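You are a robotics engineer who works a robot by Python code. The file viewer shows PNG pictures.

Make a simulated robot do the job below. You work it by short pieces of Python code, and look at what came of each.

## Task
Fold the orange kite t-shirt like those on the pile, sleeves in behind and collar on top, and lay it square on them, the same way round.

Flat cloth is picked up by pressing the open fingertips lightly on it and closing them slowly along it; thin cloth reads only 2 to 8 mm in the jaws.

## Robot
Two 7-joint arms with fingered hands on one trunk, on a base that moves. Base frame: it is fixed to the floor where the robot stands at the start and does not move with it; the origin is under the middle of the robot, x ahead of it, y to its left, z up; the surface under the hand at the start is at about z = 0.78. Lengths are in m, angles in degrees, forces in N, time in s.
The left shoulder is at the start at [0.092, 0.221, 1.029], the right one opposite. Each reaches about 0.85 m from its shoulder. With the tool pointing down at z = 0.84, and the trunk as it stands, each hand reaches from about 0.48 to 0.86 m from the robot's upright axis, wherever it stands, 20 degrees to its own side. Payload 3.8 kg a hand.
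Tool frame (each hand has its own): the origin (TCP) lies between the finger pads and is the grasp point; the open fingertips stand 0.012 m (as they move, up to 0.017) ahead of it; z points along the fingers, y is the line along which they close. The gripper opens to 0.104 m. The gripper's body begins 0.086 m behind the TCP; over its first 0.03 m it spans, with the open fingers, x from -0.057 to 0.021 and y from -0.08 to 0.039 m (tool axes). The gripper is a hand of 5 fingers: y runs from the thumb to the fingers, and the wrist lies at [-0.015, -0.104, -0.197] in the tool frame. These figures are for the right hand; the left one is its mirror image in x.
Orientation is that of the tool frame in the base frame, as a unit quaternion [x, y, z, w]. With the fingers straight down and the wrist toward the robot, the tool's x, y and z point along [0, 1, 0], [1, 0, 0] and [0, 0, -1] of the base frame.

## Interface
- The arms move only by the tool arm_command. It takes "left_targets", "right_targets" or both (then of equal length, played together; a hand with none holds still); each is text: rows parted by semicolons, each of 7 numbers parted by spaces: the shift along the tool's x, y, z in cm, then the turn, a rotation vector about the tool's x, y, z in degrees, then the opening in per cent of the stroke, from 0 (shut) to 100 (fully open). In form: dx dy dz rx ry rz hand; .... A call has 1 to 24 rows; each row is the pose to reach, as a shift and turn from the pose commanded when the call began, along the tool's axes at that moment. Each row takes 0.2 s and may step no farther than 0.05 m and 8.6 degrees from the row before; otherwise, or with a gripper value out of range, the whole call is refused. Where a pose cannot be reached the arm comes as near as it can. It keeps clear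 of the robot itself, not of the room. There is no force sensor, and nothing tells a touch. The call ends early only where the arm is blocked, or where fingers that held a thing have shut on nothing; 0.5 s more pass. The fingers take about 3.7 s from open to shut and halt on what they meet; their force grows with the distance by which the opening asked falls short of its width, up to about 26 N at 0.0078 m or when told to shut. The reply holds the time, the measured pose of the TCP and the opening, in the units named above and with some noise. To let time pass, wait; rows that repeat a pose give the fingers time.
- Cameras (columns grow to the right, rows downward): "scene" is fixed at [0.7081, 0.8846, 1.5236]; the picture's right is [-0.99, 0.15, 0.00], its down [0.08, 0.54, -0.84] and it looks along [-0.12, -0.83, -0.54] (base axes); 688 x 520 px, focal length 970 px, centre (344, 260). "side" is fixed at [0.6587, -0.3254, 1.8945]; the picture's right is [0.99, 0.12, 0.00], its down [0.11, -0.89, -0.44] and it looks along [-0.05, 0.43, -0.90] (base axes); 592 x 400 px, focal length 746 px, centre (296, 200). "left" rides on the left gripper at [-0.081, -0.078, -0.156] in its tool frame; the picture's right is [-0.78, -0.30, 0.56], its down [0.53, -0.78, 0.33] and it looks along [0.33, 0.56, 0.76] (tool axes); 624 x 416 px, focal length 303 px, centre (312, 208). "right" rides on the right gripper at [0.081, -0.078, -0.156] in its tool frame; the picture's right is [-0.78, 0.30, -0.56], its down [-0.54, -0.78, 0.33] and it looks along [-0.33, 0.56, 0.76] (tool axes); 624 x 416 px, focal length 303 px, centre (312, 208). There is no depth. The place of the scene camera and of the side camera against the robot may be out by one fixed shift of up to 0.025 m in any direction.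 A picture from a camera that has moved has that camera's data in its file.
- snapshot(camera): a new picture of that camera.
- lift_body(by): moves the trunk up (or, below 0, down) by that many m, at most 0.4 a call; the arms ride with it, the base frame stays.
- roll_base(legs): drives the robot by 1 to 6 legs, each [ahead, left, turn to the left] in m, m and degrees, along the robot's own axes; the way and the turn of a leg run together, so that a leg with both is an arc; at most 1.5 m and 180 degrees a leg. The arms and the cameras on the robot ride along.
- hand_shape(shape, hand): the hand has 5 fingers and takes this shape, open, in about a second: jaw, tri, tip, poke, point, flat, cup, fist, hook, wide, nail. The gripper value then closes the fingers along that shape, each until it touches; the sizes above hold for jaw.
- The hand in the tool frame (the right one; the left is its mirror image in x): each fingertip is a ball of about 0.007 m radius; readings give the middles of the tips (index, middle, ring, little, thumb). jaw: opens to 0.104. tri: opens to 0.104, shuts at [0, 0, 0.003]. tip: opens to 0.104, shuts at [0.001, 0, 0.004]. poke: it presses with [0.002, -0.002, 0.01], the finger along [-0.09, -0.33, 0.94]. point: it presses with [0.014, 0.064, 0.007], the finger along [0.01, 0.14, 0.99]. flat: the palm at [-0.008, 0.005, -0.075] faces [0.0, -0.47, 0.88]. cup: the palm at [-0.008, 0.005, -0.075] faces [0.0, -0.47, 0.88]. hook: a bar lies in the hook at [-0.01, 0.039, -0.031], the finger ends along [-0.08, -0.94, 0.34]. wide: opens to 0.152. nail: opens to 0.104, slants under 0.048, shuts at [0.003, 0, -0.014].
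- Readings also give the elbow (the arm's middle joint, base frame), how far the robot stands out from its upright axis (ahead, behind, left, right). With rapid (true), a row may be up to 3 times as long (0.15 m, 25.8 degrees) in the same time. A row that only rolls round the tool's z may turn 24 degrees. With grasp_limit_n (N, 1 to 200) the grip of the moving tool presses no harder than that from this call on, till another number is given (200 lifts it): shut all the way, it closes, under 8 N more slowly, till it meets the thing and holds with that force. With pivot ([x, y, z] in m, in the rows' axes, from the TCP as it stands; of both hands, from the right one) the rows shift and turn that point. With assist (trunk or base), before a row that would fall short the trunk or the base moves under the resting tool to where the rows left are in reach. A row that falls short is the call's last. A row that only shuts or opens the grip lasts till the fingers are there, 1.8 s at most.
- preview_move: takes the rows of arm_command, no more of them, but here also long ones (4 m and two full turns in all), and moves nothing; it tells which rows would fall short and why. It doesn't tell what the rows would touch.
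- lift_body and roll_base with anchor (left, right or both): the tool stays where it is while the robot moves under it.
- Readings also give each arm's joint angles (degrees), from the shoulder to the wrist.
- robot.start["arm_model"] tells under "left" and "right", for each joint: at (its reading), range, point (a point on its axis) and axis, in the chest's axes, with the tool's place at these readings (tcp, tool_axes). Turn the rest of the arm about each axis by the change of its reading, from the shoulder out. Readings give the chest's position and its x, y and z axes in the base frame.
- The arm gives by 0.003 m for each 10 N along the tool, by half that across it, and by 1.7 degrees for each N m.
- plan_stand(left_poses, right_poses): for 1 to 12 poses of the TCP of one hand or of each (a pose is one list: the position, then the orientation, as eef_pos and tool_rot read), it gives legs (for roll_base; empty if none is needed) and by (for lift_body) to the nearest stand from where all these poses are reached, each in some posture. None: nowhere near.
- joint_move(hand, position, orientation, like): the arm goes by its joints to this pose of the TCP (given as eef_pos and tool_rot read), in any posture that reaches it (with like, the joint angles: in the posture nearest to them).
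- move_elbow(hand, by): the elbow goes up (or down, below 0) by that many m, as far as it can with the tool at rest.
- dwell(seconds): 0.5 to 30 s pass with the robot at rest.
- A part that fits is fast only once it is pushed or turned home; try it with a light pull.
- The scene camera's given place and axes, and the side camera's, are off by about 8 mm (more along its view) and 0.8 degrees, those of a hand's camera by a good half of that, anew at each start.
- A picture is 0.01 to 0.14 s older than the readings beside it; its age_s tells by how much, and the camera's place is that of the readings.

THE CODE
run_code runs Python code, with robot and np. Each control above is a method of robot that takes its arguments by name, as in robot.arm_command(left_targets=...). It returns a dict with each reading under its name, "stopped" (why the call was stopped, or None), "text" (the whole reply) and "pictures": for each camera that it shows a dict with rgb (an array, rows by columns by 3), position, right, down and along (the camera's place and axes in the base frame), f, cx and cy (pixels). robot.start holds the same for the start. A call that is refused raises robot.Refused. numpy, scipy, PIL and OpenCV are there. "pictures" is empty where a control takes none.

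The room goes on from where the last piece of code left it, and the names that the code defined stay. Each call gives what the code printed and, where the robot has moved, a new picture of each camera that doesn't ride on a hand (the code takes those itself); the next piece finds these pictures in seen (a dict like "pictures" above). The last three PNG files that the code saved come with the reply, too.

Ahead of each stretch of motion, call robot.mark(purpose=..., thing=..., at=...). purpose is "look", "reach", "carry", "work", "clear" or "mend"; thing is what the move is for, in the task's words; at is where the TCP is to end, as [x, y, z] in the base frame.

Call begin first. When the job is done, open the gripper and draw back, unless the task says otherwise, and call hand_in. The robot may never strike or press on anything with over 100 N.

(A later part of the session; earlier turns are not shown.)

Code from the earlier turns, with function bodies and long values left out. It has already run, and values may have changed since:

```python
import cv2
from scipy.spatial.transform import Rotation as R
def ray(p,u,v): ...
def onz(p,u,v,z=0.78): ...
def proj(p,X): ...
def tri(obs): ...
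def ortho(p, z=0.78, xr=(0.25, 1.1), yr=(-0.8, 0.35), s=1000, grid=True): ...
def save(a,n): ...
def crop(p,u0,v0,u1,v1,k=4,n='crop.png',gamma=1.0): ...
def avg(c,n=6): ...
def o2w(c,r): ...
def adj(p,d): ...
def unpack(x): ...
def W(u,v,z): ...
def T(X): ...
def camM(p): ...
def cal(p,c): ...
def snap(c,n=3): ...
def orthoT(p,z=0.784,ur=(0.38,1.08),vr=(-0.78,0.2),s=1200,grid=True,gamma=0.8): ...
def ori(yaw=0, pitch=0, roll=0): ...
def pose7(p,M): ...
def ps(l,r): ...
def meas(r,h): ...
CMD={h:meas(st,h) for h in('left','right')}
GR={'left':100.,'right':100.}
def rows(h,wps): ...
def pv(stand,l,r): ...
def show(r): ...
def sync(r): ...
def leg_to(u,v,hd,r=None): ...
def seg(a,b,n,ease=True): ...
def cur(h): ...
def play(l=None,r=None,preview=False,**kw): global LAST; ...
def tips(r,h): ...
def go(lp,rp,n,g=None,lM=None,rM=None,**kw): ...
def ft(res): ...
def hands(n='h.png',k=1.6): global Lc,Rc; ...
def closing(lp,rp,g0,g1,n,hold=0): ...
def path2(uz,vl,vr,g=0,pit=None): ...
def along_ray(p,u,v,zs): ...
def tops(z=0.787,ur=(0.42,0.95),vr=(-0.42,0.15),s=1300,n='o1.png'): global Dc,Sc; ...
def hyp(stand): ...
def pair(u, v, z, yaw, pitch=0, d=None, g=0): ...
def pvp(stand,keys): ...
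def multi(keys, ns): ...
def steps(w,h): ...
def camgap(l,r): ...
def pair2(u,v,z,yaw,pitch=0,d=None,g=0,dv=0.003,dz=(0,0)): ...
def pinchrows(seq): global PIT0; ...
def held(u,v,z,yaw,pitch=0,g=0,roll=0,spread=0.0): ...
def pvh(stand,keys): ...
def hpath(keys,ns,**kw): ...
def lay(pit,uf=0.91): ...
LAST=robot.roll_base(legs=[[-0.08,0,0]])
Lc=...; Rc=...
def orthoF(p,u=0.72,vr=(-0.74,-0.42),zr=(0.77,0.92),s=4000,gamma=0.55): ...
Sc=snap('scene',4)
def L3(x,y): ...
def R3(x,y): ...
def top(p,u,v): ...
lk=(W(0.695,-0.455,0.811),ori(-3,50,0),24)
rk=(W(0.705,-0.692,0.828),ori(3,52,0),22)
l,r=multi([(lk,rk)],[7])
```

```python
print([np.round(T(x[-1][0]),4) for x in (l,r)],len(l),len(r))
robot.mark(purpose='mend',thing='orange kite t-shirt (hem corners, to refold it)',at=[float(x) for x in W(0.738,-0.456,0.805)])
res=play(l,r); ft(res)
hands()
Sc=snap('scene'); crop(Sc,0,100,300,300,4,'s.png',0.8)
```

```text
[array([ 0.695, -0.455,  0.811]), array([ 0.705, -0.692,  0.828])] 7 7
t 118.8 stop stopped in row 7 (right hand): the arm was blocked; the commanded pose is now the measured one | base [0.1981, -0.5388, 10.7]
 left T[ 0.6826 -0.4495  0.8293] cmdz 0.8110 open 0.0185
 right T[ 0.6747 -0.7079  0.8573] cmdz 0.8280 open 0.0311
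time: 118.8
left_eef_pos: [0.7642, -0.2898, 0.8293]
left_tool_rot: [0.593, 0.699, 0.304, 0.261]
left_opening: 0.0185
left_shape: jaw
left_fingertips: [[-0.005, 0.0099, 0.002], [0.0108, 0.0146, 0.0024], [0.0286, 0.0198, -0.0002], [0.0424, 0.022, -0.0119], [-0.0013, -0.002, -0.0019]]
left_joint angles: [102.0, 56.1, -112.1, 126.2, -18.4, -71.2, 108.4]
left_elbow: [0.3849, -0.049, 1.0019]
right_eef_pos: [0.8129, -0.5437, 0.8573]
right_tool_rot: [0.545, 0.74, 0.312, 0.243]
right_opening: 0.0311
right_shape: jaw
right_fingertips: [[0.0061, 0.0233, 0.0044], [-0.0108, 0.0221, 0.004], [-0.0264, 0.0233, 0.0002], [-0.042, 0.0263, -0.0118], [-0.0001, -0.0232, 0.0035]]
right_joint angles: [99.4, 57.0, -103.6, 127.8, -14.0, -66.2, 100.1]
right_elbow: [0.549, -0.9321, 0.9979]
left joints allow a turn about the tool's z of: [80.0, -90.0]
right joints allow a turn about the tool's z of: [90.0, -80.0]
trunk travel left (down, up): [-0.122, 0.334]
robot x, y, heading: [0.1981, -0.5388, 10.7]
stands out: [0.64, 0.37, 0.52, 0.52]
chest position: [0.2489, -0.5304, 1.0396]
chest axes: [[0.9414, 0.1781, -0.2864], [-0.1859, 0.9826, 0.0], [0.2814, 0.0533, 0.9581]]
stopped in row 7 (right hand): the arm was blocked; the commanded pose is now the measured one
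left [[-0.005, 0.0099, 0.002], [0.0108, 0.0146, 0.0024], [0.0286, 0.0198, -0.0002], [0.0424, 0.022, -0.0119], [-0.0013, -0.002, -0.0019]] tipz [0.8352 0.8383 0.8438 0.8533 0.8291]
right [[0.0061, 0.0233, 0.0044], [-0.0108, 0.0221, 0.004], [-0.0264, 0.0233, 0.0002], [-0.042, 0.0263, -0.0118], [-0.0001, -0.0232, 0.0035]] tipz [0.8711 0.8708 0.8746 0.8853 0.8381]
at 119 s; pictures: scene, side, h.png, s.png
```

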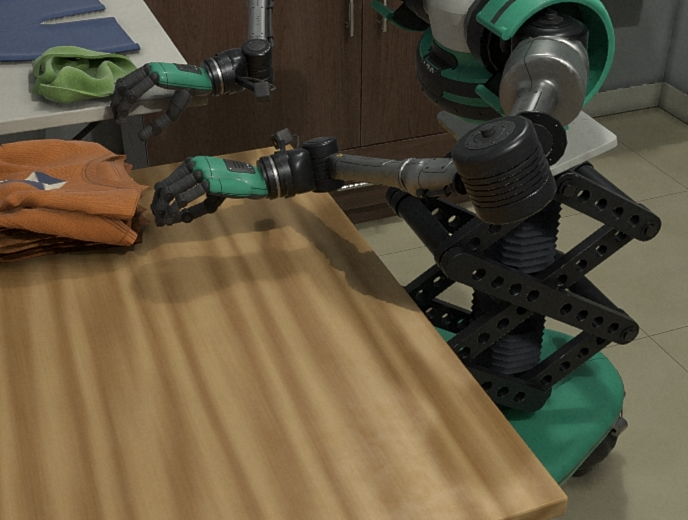

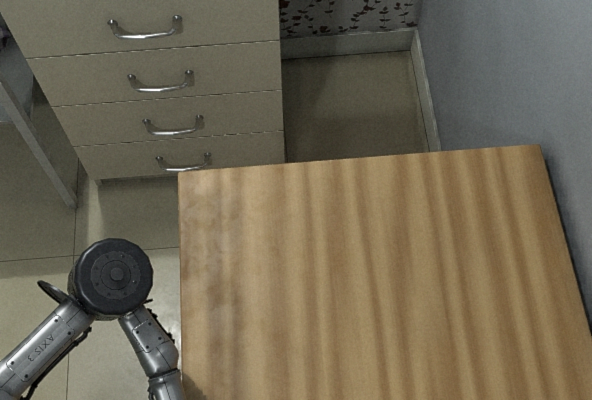

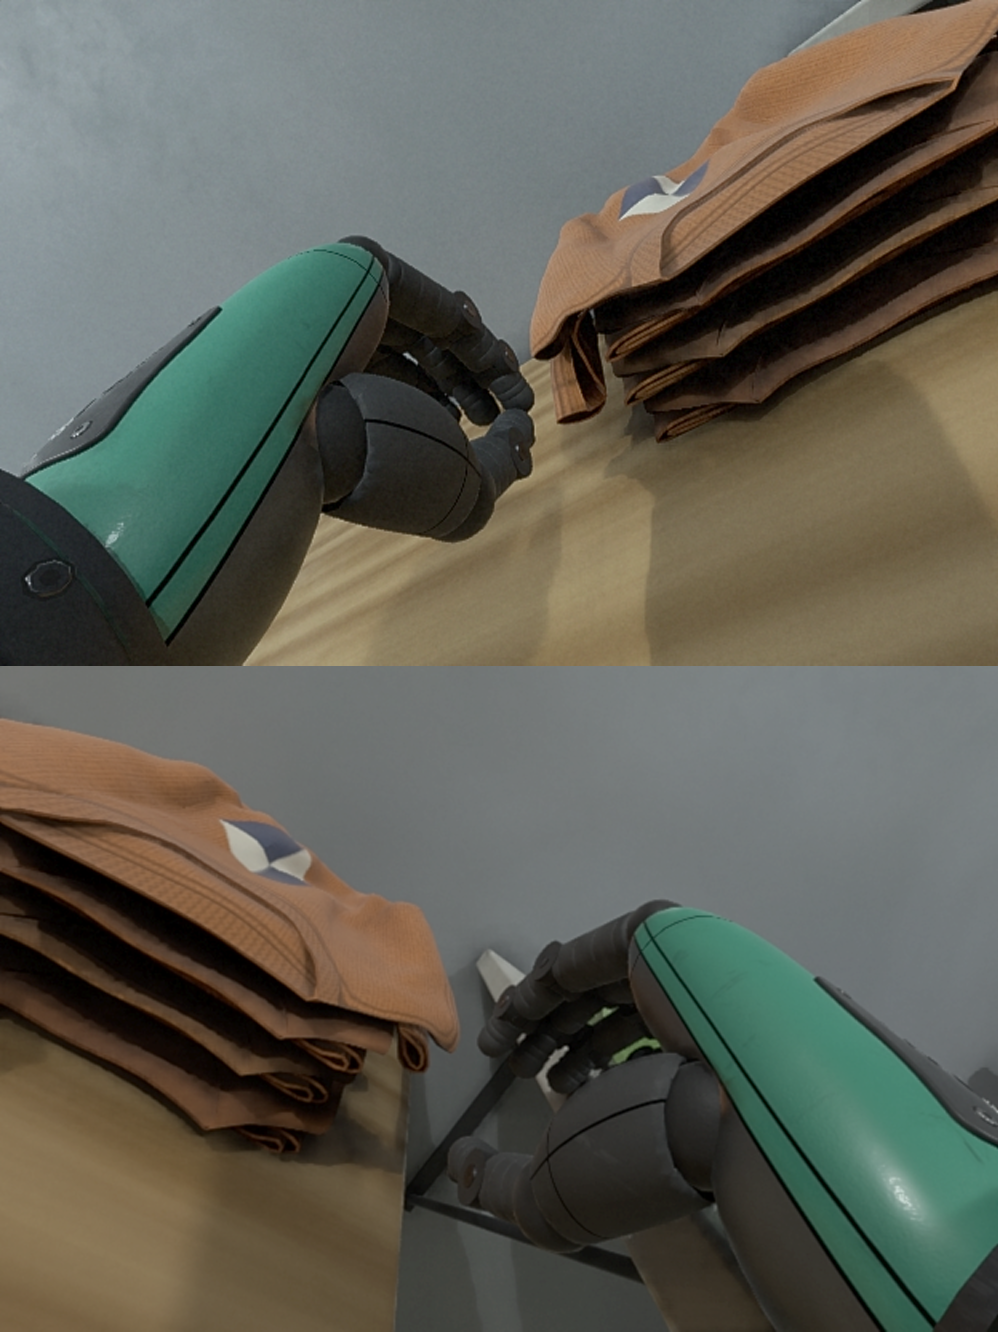

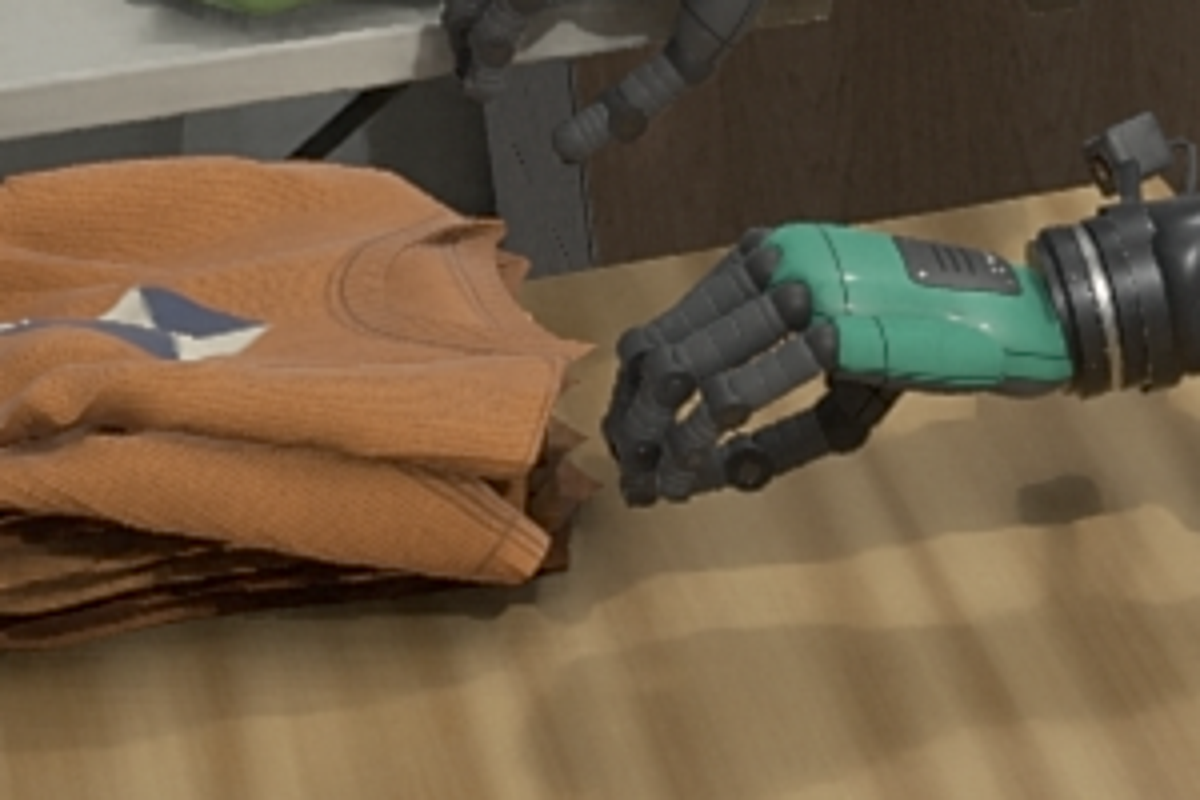

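```python
rr=robot.snapshot(camera='scene'); print(rr['text'][:1500]); print(rr.keys())
print(T(LAST['right_elbow']),T(LAST['left_elbow']))
print(robot.start['arm_model'])
for z in (0.75,0.8,0.85,0.9,0.95): print(z,np.round(T(onz(Sc,207,92,z)),3),np.round(T(onz(Sc,143,0,z)),3),np.round(T(onz(Sc,0,122,z)),3))
crop(Sc,100,0,400,200,4,'s.png',0.6)
crop(Rc,230,130,624,416,3,'cr.png',0.6)
```

```text
taken
dict_keys(['stopped', 'text', 'taken', 'pictures'])
[ 0.33244699 -1.02941265  0.9979    ] [ 0.36494134 -0.13178325  1.0019    ]
{'left': {'at': [144.0, 60.1, -81.44, 115.82, 93.98, -98.39, 56.16], 'range': [[-66.0, 170.0], [-23.0, 147.0], [-147.0, 147.0], [2.0, 144.0], [-164.0, 164.0], [-115.0, 115.0], [-172.0, 172.0]], 'point': [[0.0396, 0.1521, 0.0002], [0.0396, 0.2211, 0.0002], [0.0653, 0.297, 0.0355], [0.1365, 0.4596, 0.1411], [0.172, 0.3902, 0.2173], [0.2205, 0.207, 0.3349], [0.2647, 0.2074, 0.3021]], 'axis': [[0.0, -1.0, 0.0], [-0.8092, 0.0, 0.5875], [-0.2929, -0.8669, -0.4035], [0.876, -0.0742, -0.4766], [-0.2174, 0.8214, -0.5273], [-0.4903, -0.559, -0.6687], [-0.8033, -0.0078, 0.5956]], 'slides': [False, False, False, False, False, False, False], 'tcp': [0.3766, 0.1936, 0.1752], 'tool_axes': [[-0.0078, 1.0, 0.0026], [0.9591, 0.0068, 0.2831], [0.2831, 0.0047, -0.9591]]}, 'right': {'at': [126.27, 52.41, -73.93, 119.66, 81.8, -97.08, 65.01], 'range': [[-66.0, 170.0], [-23.0, 147.0], [-147.0, 147.0], [2.0, 144.0], [-164.0, 164.0], [-115.0, 115.0], [-172.0, 172.0]], 'point': [[0.0396, -0.1521, 0.0002], [0.0396, -0.2211, 0.0002], [0.0827, -0.2905, 0.0318], [0.1965, -0.4352, 0.1256], [0.2312, -0.3523, 0.1874], [0.2641, -0.1513, 0.2781], [0.3085, -0.1514, 0.2456]], 'axis': [[0.0, -1.0, 0.0], [0.5919, 0.0, -0.806], [0.4917, -0.7924, 0.3611], [-0.7456, -0.1689, 0.6447], [0.1476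, 0.9015, 0.4069], [0.5368, -0.4185, 0.7326], [0.8062, -0.0016, -0.5917]], 'slides': [False, False, False, False, False, False, False], 'tcp': [0.4209, -0.1368, 0.1192], 'tool_axes': [[-0.0014, 1.0, -0.0045], [0.9577, 0.0026, 0.2878], [0.2878, -0.0039, -0.9577]]}}
0.75 [ 0.478 -1.055  0.75 ] [ 0.479 -1.668  0.75 ] [ 0.868 -1.053  0.75 ]
0.8 [ 0.505 -0.938  0.8  ] [ 0.506 -1.511  0.8  ] [ 0.869 -0.936  0.8  ]
0.85 [ 0.532 -0.821  0.85 ] [ 0.533 -1.353  0.85 ] [ 0.87  -0.819  0.85 ]
0.9 [ 0.559 -0.704  0.9  ] [ 0.56  -1.195  0.9  ] [ 0.871 -0.703  0.9  ]
0.95 [ 0.586 -0.587  0.95 ] [ 0.586 -1.037  0.95 ] [ 0.872 -0.586  0.95 ]
at 119 s; pictures: s.png, cr.png
```

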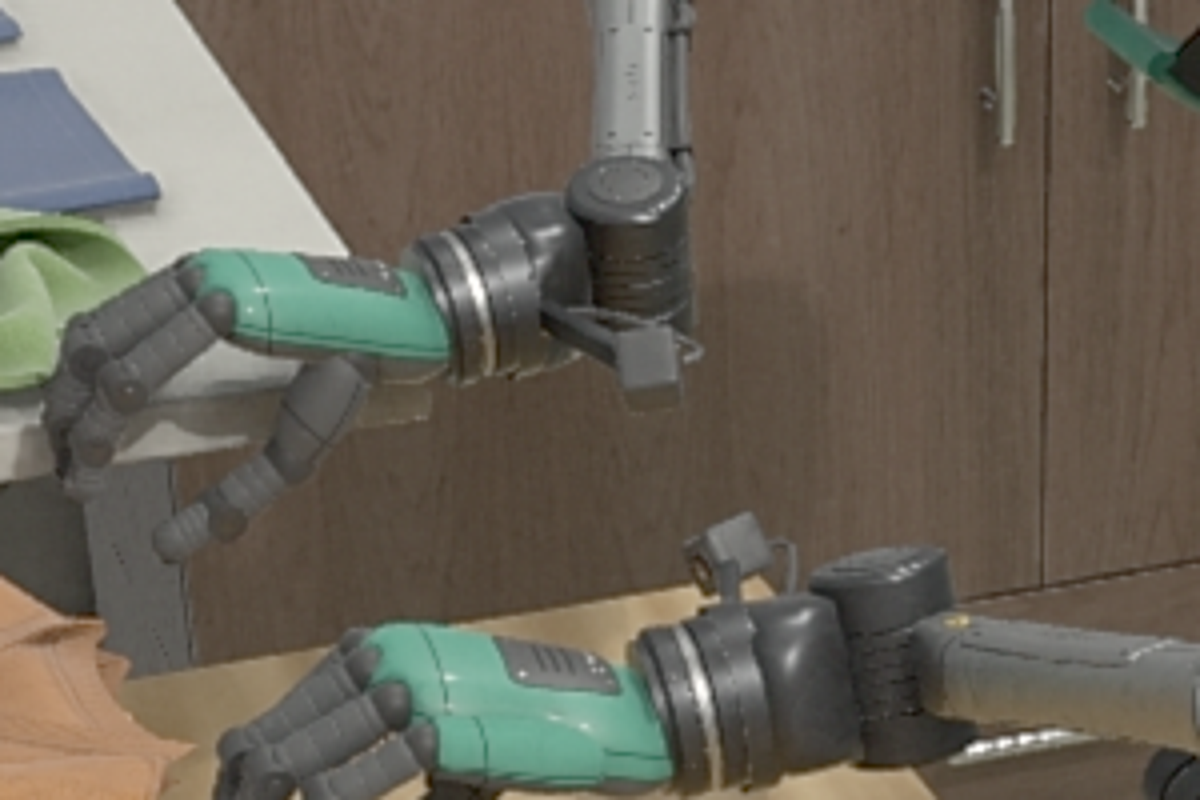

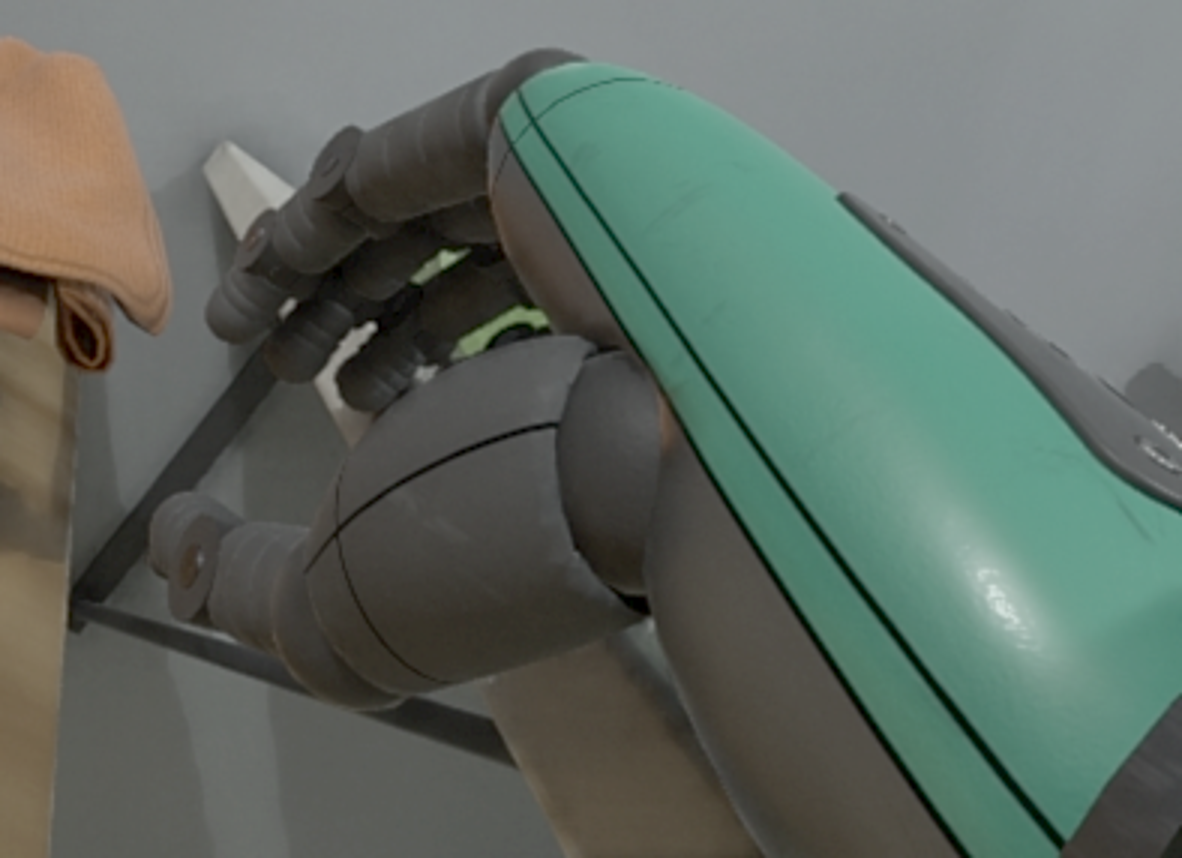

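```python
crop(Sc,300,120,560,280,5,'s.png',0.6)
for px in [(352,224),(400,215),(430,209)]: print(px,np.round(T(onz(Sc,*px,0.0)),3))
def fk(h,res,q=None):
    m=robot.start['arm_model'][h]; q=np.array(q if q is not None else res[h+'_joint angles'])
    P=[np.array(p) for p in m['point']]+[np.array(m['tcp'])]; A=[np.array(a) for a in m['axis']]
    for i in range(7):
        Q=R.from_rotvec(A[i]/np.linalg.norm(A[i])*np.radians(q[i]-m['at'][i]))
        for j in range(i+1,8):
            P[j]=P[i]+Q.apply(P[j]-P[i])
            if j<7: A[j]=Q.apply(A[j])
    C=np.array(res['chest axes']).T; c=np.array(res['chest position'])
    return [T(c+C@p) for p in P],[T(C@a) for a in A]
for hh in ('left','right'):
    P,A=fk(hh,LAST); print(hh); print(np.round(P,3)); print(np.round(A,2))
import os; print(sorted(os.listdir('.')))
```

```text
(352, 224) [-0.078 -1.659  0.   ]
(400, 215) [-0.237 -1.656  0.   ]
(430, 209) [-0.34  -1.657  0.   ]
left
[[ 0.17  -0.421  1.028]
 [ 0.172 -0.352  1.028]
 [ 0.224 -0.281  1.024]
 [ 0.364 -0.131  1.002]
 [ 0.415 -0.217  0.959]
 [ 0.468 -0.422  0.887]
 [ 0.522 -0.425  0.881]
 [ 0.682 -0.45   0.829]]
[[-0.03 -1.    0.  ]
 [ 0.08 -0.    1.  ]
 [-0.58 -0.81  0.04]
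 [-0.38  0.22 -0.9 ]
 [-0.24  0.92  0.33]
 [-0.08  0.32 -0.95]
 [-0.99  0.06  0.1 ]]
right
[[ 0.16  -0.725  1.028]
 [ 0.158 -0.794  1.028]
 [ 0.203 -0.869  1.022]
 [ 0.331 -1.029  0.999]
 [ 0.391 -0.943  0.967]
 [ 0.461 -0.738  0.918]
 [ 0.515 -0.734  0.911]
 [ 0.674 -0.708  0.857]]
[[-0.03 -1.    0.  ]
 [-0.13  0.   -0.99]
 [ 0.51 -0.86 -0.07]
 [ 0.32  0.12  0.94]
 [ 0.32  0.92 -0.22]
 [ 0.1   0.2   0.97]
 [ 0.99  0.07 -0.11]]
['.link', '.mark', '.new', '.shown', 'c1.png', 'c2.png', 'c3.png', 'cl.png', 'cr.png', 'f.png', 'h.png', 'left.png', 'now.json', 'o1.png', 'o2.png', 'o3.png', 'pics', 'printed.txt', 'right.png', 's.png', 'scene.png']
at 119 s; pictures: s.png
```

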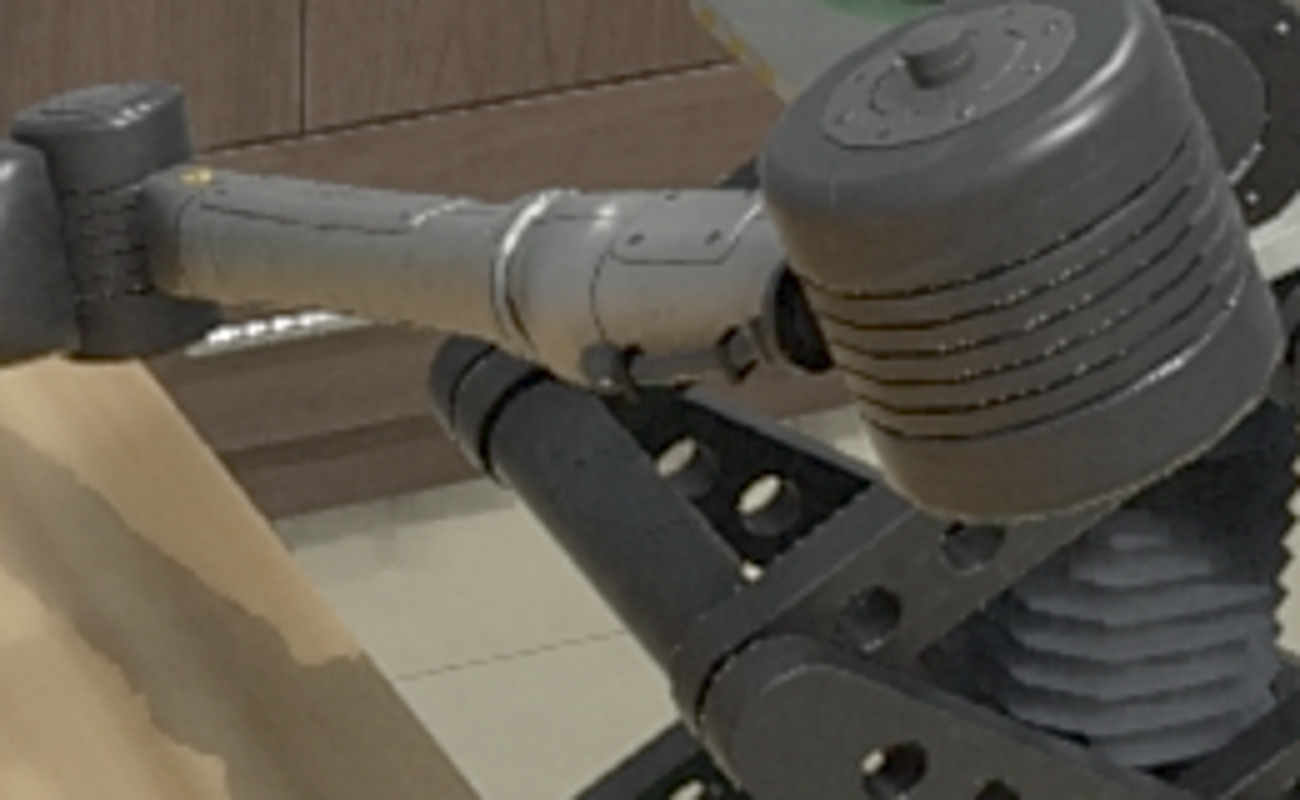

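```python
for a,b in zip(l,r):
    print(np.round(T(a[0]),3),np.round(T(a[1][:,2]),2),round(a[2],1),'|',np.round(T(b[0]),3),np.round(T(b[1][:,2]),2),round(b[2],1))
print(res['text'])
crop(Sc,130,120,340,260,6,'s.png',0.7)
```

```text
[ 0.669 -0.438  0.857] [ 0.68 -0.06 -0.73] 42.0 | [ 0.671 -0.72   0.86 ] [ 0.69  0.06 -0.73] 41.7
[ 0.674 -0.441  0.85 ] [ 0.7  -0.05 -0.72] 39.0 | [ 0.676 -0.716  0.854] [ 0.7   0.05 -0.71] 38.4
[ 0.678 -0.444  0.842] [ 0.71 -0.05 -0.7 ] 36.0 | [ 0.682 -0.711  0.849] [ 0.72  0.05 -0.69] 35.1
[ 0.682 -0.446  0.834] [ 0.72 -0.05 -0.69] 33.0 | [ 0.688 -0.706  0.844] [ 0.74  0.05 -0.67] 31.9
[ 0.686 -0.449  0.826] [ 0.74 -0.05 -0.67] 30.0 | [ 0.694 -0.701  0.839] [ 0.75  0.05 -0.65] 28.6
[ 0.691 -0.452  0.819] [ 0.75 -0.04 -0.66] 27.0 | [ 0.699 -0.697  0.833] [ 0.77  0.04 -0.64] 25.3
[ 0.695 -0.455  0.811] [ 0.76 -0.04 -0.64] 24.0 | [ 0.705 -0.692  0.828] [ 0.79  0.04 -0.62] 22.0
time: 118.8
left_eef_pos: [0.7642, -0.2898, 0.8293]
left_tool_rot: [0.593, 0.699, 0.304, 0.261]
left_opening: 0.0185
left_shape: jaw
left_fingertips: [[-0.005, 0.0099, 0.002], [0.0108, 0.0146, 0.0024], [0.0286, 0.0198, -0.0002], [0.0424, 0.022, -0.0119], [-0.0013, -0.002, -0.0019]]
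left_joint angles: [102.0, 56.1, -112.1, 126.2, -18.4, -71.2, 108.4]
left_elbow: [0.3849, -0.049, 1.0019]
right_eef_pos: [0.8129, -0.5437, 0.8573]
right_tool_rot: [0.545, 0.74, 0.312, 0.243]
right_opening: 0.0311
right_shape: jaw
right_fingertips: [[0.0061, 0.0233, 0.0044], [-0.0108, 0.0221, 0.004], [-0.0264, 0.0233, 0.0002], [-0.042, 0.0263, -0.0118], [-0.0001, -0.0232, 0.0035]]
right_joint angles: [99.4, 57.0, -103.6, 127.8, -14.0, -66.2, 100.1]
right_elbow: [0.549, -0.9321, 0.9979]
left joints allow a turn about the tool's z of: [80.0, -90.0]
right joints allow a turn about the tool's z of: [90.0, -80.0]
trunk travel left (down, up): [-0.122, 0.334]
robot x, y, heading: [0.1981, -0.5388, 10.7]
stands out: [0.64, 0.37, 0.52, 0.52]
chest position: [0.2489, -0.5304, 1.0396]
chest axes: [[0.9414, 0.1781, -0.2864], [-0.1859, 0.9826, 0.0], [0.2814, 0.0533, 0.9581]]
stopped in row 7 (right hand): the arm was blocked; the commanded pose is now the measured one
at 119 s; pictures: s.png
```

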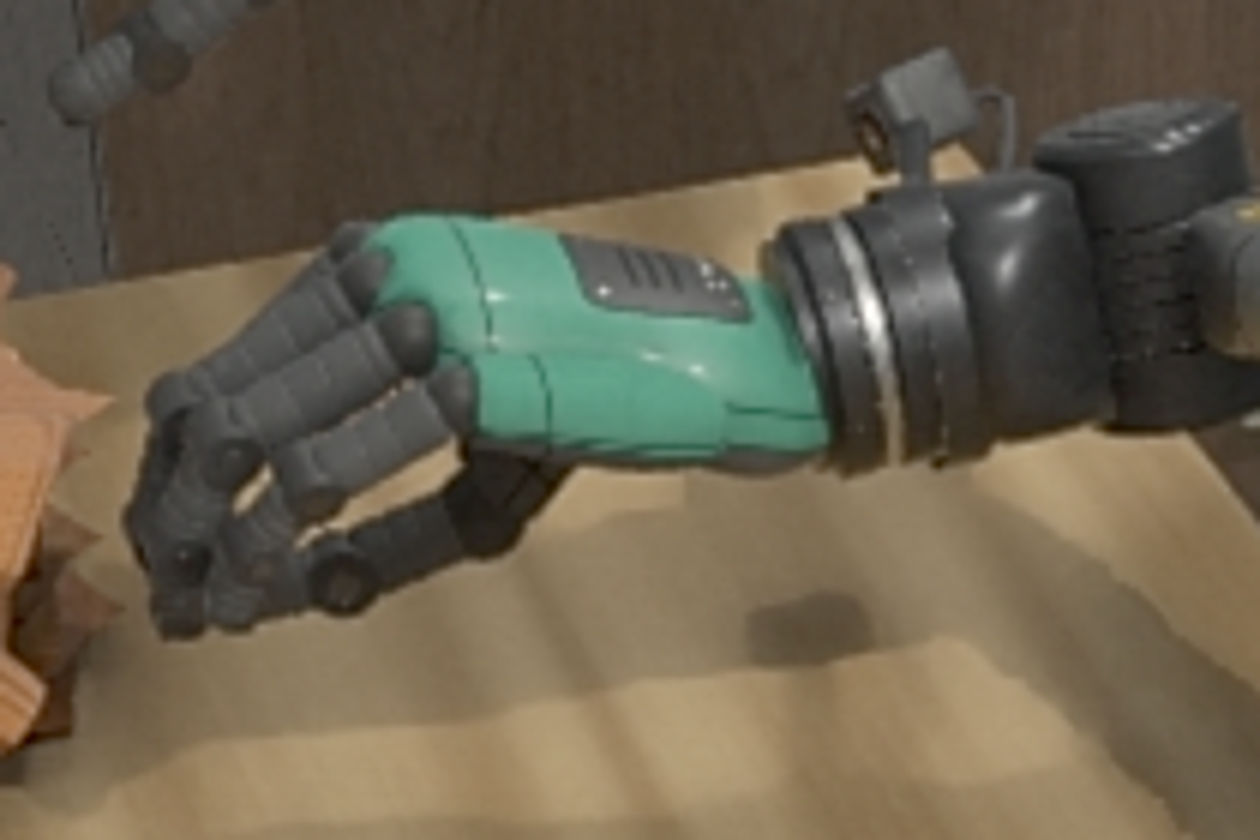

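```python
def onu(p,x,y,u):
    d=ray(p,x,y); t=(u-T(p['position'])[0])/T(d)[0]; return p['position']+t*d
print('R far corner',np.round(T(onu(Rc,230+228/3,130+142/3,1.04)),3),np.round(T(onu(Rc,230+205/3,130+168/3,1.04)),3))
# near edge (bottom line) seen in the right camera and the scene camera: intersect planes
def plane(p,a,b):
    n=np.cross(ray(p,*a),ray(p,*b)); n/=np.linalg.norm(n); return n,n@p['position']
n1,d1=plane(Rc,(230+205/3,130+168/3),(230+555/3,130+855/3))
for px in [(207,105),(100,120),(0,134)]:
    dd=ray(Sc,*px); t=(d1-n1@Sc['position'])/(n1@dd); print(px,np.round(T(Sc['position']+t*dd),3))
crop(Sc,0,40,260,170,5,'s.png',0.7)
```

```text
R far corner [ 1.04  -0.746  0.883] [ 1.04  -0.745  0.862]
(207, 105) [ 0.576 -0.637  0.908]
(100, 120) [ 0.733 -0.656  0.901]
(0, 134) [ 0.875 -0.672  0.895]
at 119 s; pictures: s.png
```

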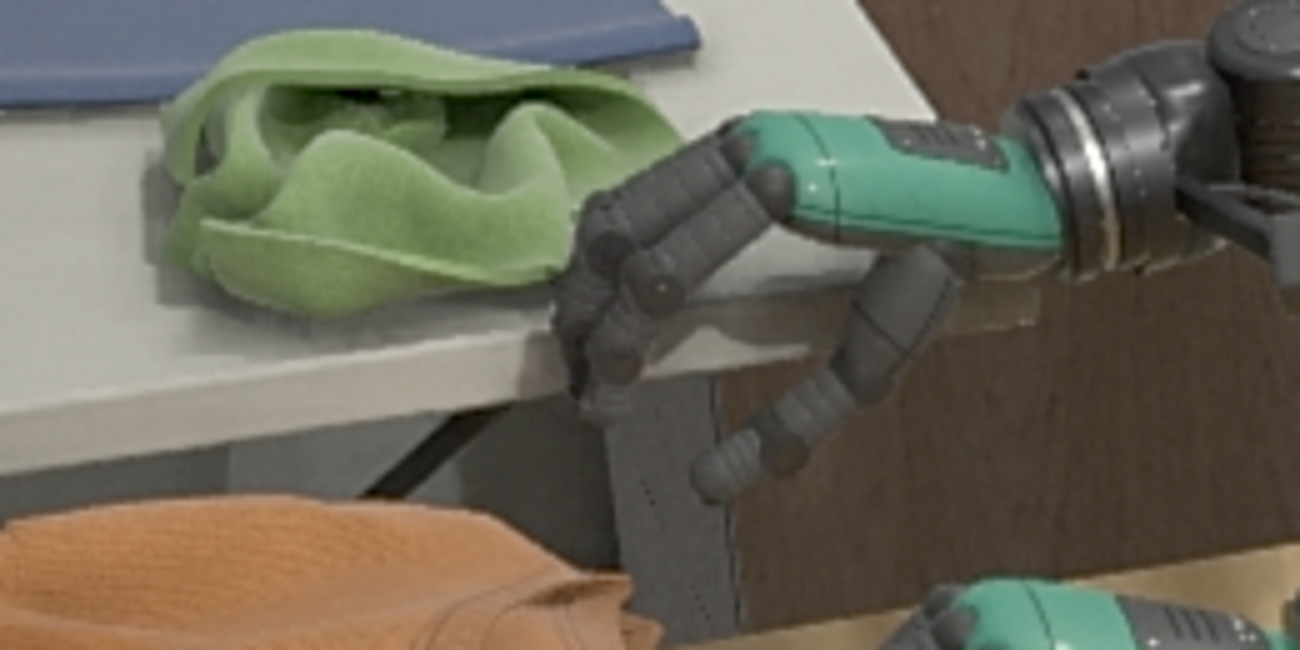

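```python
Lc=snap('left',4); Sc=snap('scene',4)
crop(Lc,310,170,410,290,9,'cl.png',0.6)
crop(Sc,80,190,170,260,12,'s.png',0.7)
```

```text
at 119 s; pictures: cl.png, s.png
```

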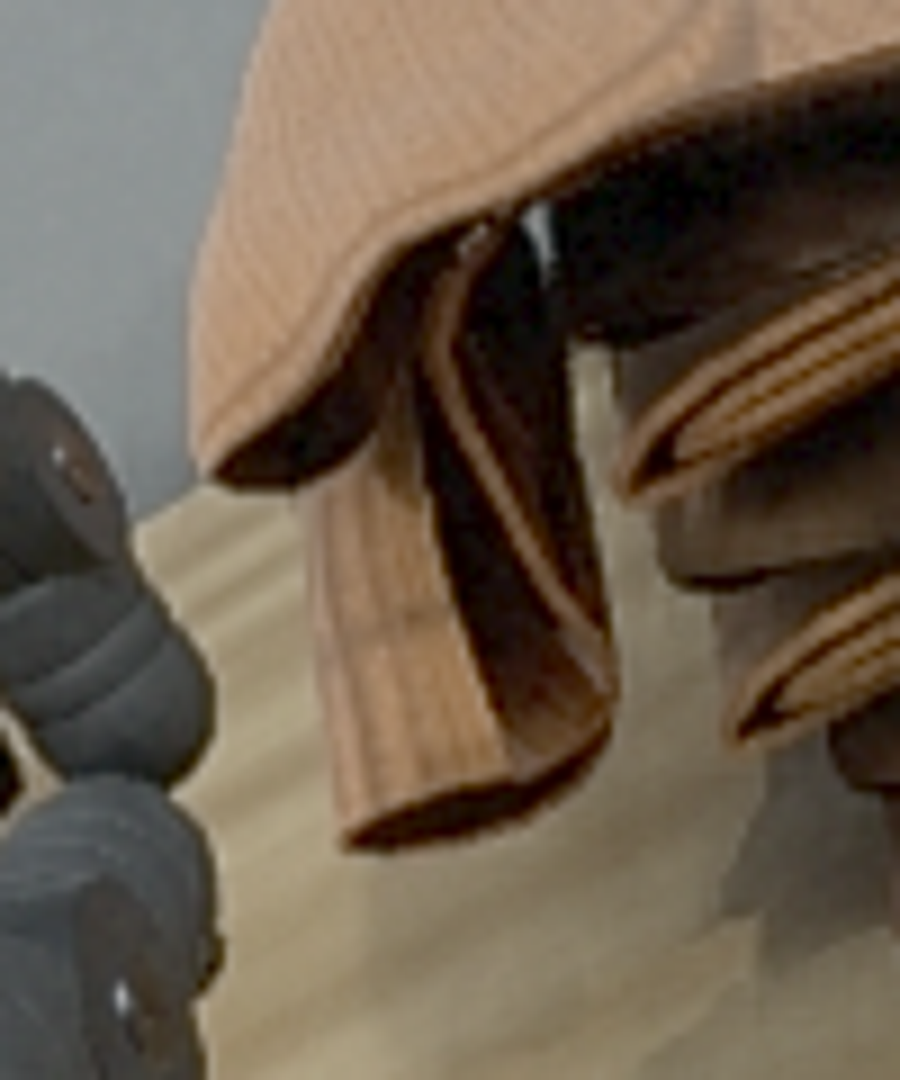

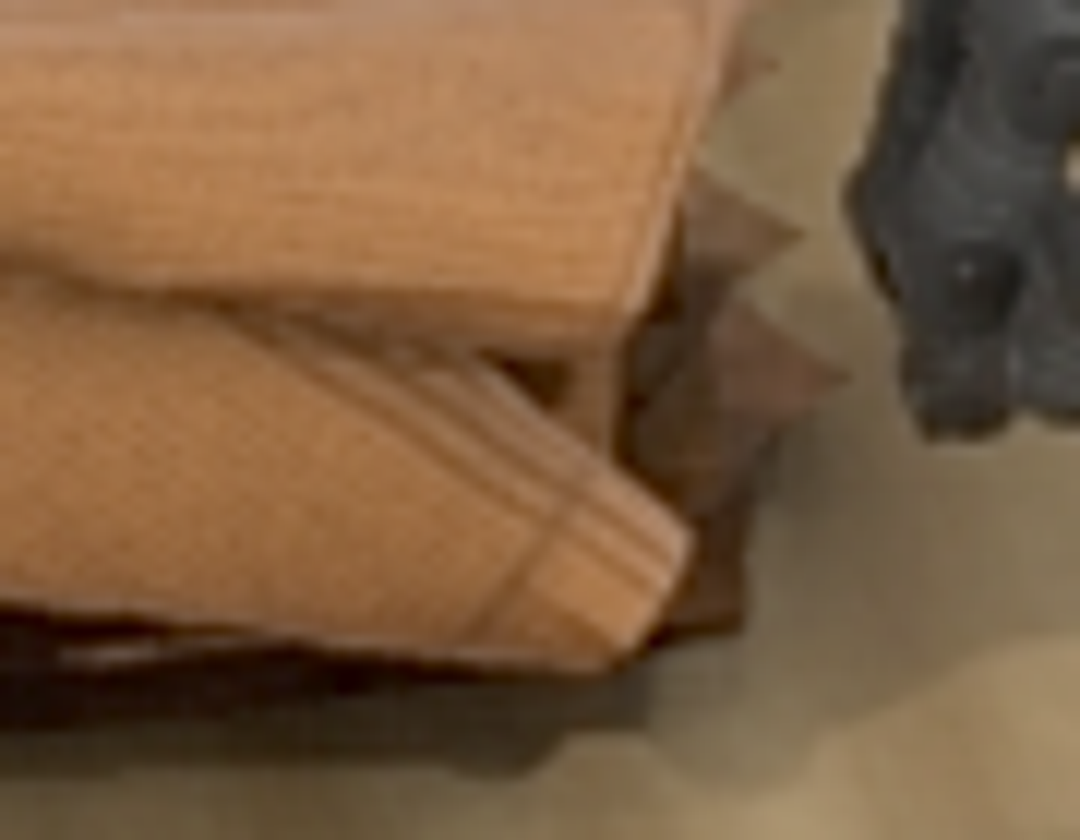

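```python
def lp(x,y): return (Lc,310+(x+.5)/9-.5,170+(y+.5)/9-.5)
def sp(x,y): return (Sc,80+(x+.5)/12-.5,190+(y+.5)/12-.5)
for n,a,b in [('A',(505,780),(692,540)),('B',(345,848),(625,660)),('shoulder',(210,472),(622,325)),('A2',(455,605),(612,462))]:
    X,e=tri([lp(*a),sp(*b)]); print(n,np.round(T(X),4),e)
for uu in (0.73,0.74): print('C',np.round(T(onu(*lp(610,720),uu)),4), 'pile2 shoulder',np.round(T(onu(*lp(665,580),uu)),4))
sync(LAST); GR['left']=24; GR['right']=30
print([np.round(T(CMD[hh][0]),4) for hh in CMD])
```

```text
A [ 0.7238 -0.47    0.8028] [array([-0.1, -5.1]), array([1.6, 2.3])]
B [ 0.7356 -0.4513  0.8005] [array([-0. , -4.3]), array([1.5, 2. ])]
shoulder [ 0.7301 -0.4632  0.8369] [array([-0.2, -4. ]), array([1., 2.])]
A2 [ 0.732  -0.4729  0.8145] [array([-0.1, -3.4]), array([0.9, 1.6])]
C [ 0.73   -0.4768  0.7968] pile2 shoulder [ 0.73   -0.4876  0.8048]
C [ 0.74   -0.4749  0.7932] pile2 shoulder [ 0.74   -0.4862  0.8015]
[array([ 0.6826, -0.4495,  0.8293]), array([ 0.6747, -0.7079,  0.8573])]
at 119 s; pictures: none, as the robot has not moved
```

```python
l,r=multi([((W(0.690,-0.455,0.820),ori(-3,47.5,0),28),(W(0.668,-0.698,0.90),ori(4,46,0),36)),
           ((W(0.706,-0.462,0.809),ori(-3,48,0),28),(W(0.63,-0.70,1.0),ori(4,42,0),46))],[3,5])
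print(camgap(l,r))
t=play(l,r,preview=True)
if 'every row' in t:
    robot.mark(purpose='mend',thing='orange kite t-shirt (left hem corner, to refold it)',at=[float(x) for x in W(0.741,-0.463,0.805)])
    res=play(l,r); ft(res)
    hands(); Sc=snap('scene'); crop(Sc,60,150,260,280,6,'s.png',0.8)
```

```text
0.12071553164016573
every row is in reach
t 121.5 stop None | base [0.2021, -0.5414, 10.6]
 left T[ 0.706  -0.4624  0.8082] cmdz 0.8090 open 0.0287
 right T[ 0.6309 -0.7015  0.998 ] cmdz 1.0000 open 0.0469
left [[-0.0068, 0.0208, 0.0045], [0.0111, 0.0223, 0.0044], [0.0268, 0.0216, -0.0004], [0.0429, 0.0238, -0.0111], [0.0001, -0.0224, 0.0022]] tipz [0.8206 0.8218 0.8245 0.8334 0.7901]
right [[0.0062, 0.0315, 0.004], [-0.011, 0.0308, 0.0036], [-0.0273, 0.0317, -0.0003], [-0.0417, 0.0333, -0.0127], [-0.0005, -0.0316, 0.0042]] tipz [1.0162 1.0159 1.0192 1.0294 0.9737]
at 122 s; pictures: scene, side, h.png, s.png
```

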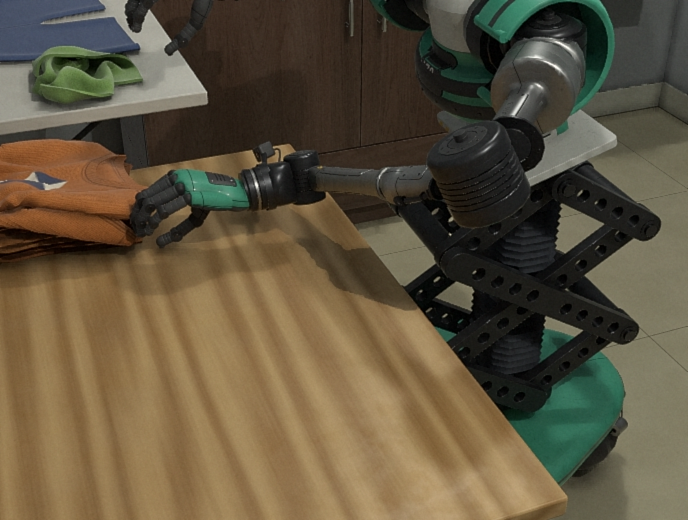

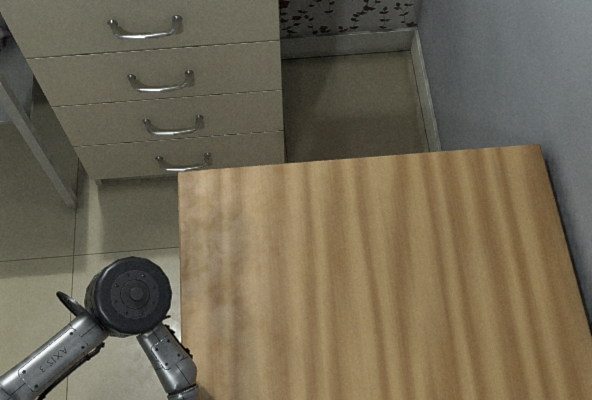

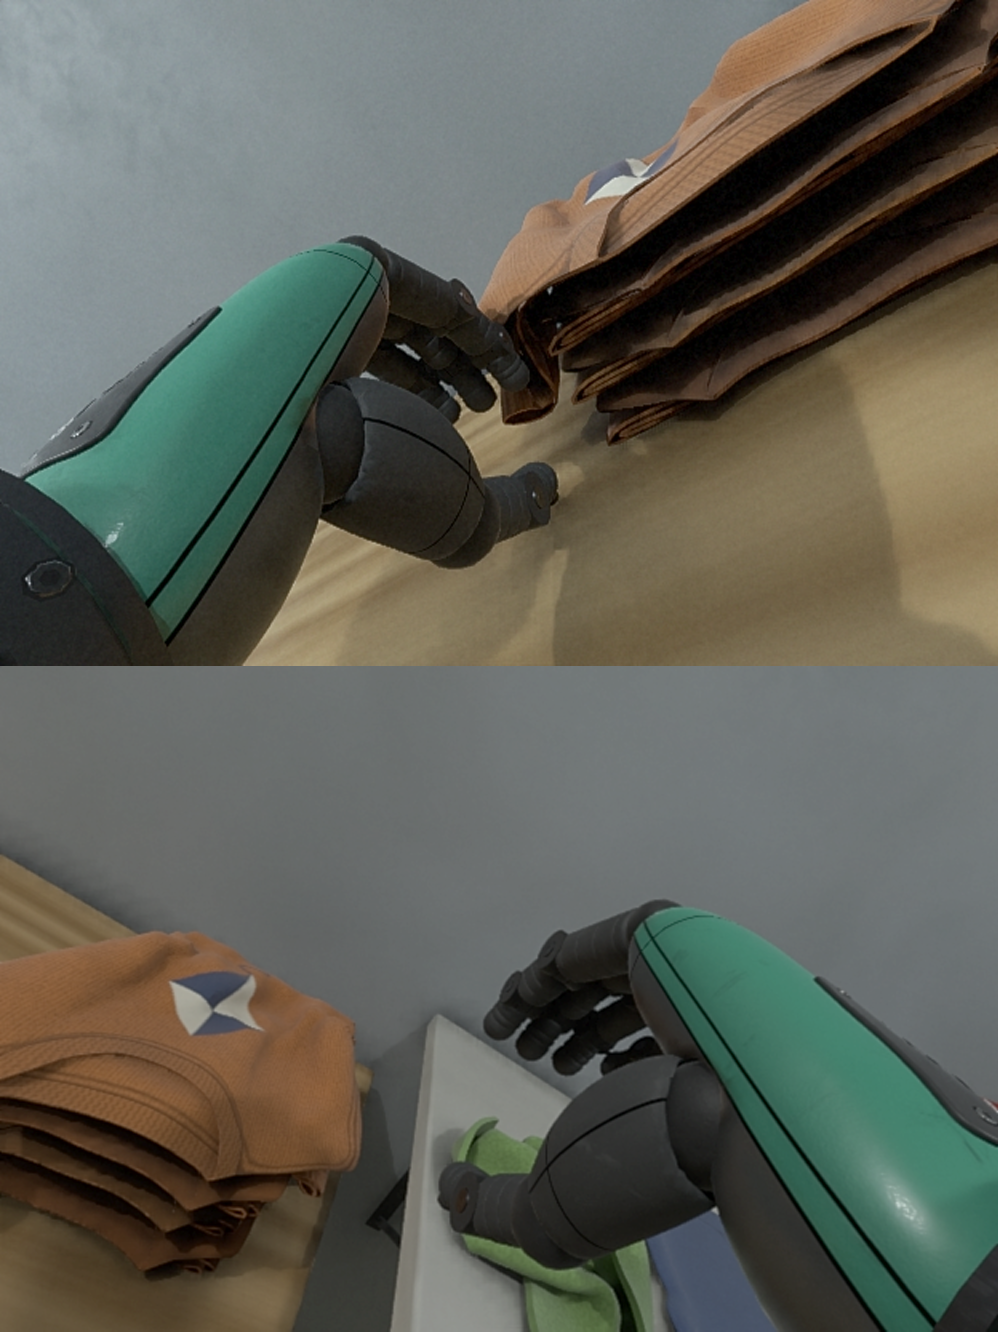

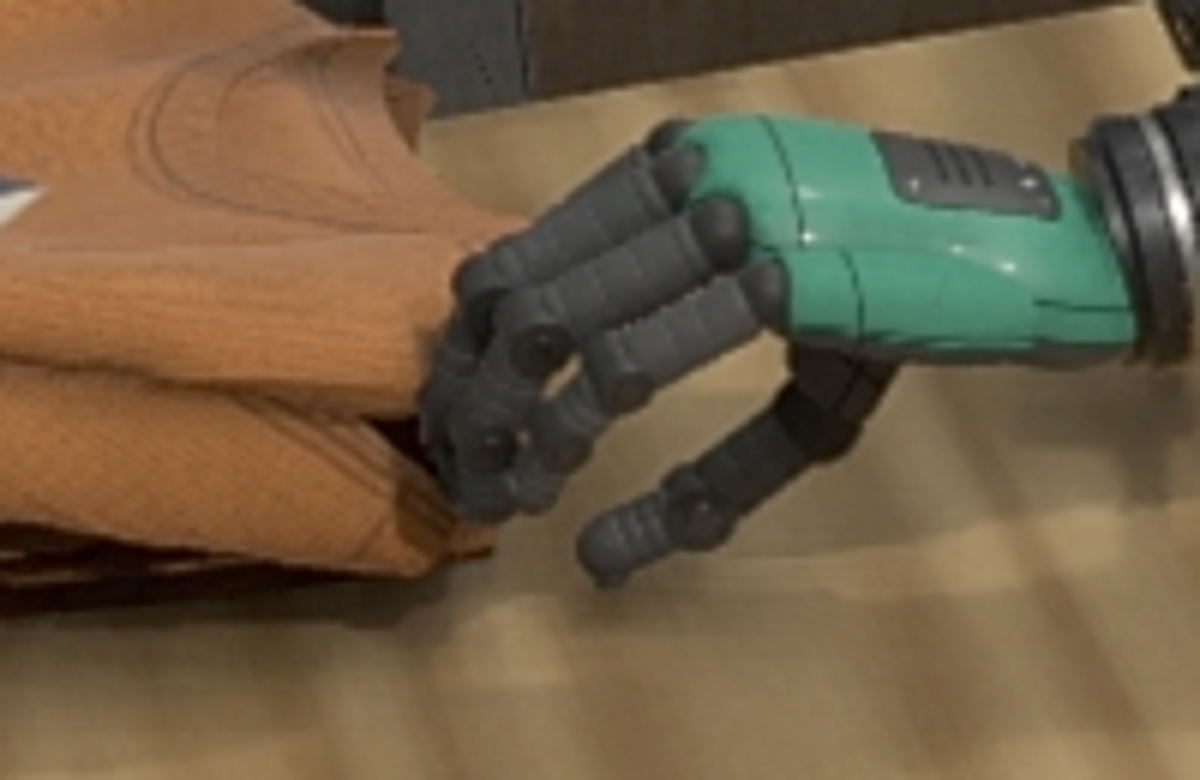

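```python
M=ori(-3,49,0); rc=cur('right')
l,r=multi([((W(0.730,-0.463,0.8065),M,27),rc),((W(0.739,-0.463,0.803),M,15),rc),((W(0.742,-0.463,0.802),M,0),rc)],[4,4,5])
l+= [l[-1]]*2
res=play(l,None); ft(res)
Lc=snap('left'); crop(Lc,220,120,460,330,5,'cl.png',0.6); Sc=snap('scene'); crop(Sc,60,150,260,280,6,'s.png',0.8)
```

```text
t 125.3 stop None | base [0.2021, -0.5414, 10.6]
 left T[ 0.7414 -0.4636  0.8016] cmdz 0.8020 open 0.0024
 right T[ 0.6301 -0.7011  0.9985] cmdz 1.0000 open 0.0469
left [[-0.0136, 0.0087, 0.0033], [0.0105, 0.0058, 0.0017], [0.0263, 0.0036, 0.0002], [0.0426, 0.0066, -0.0117], [-0.0022, 0.0017, -0.0013]] tipz [0.806  0.8048 0.8041 0.8141 0.8037]
right [[0.0062, 0.0315, 0.004], [-0.011, 0.0308, 0.0036], [-0.0273, 0.0317, -0.0003], [-0.0417, 0.0333, -0.0127], [-0.0005, -0.0316, 0.0042]] tipz [1.0167 1.0164 1.0197 1.0299 0.9742]
at 126 s; pictures: scene, side, cl.png, s.png
```

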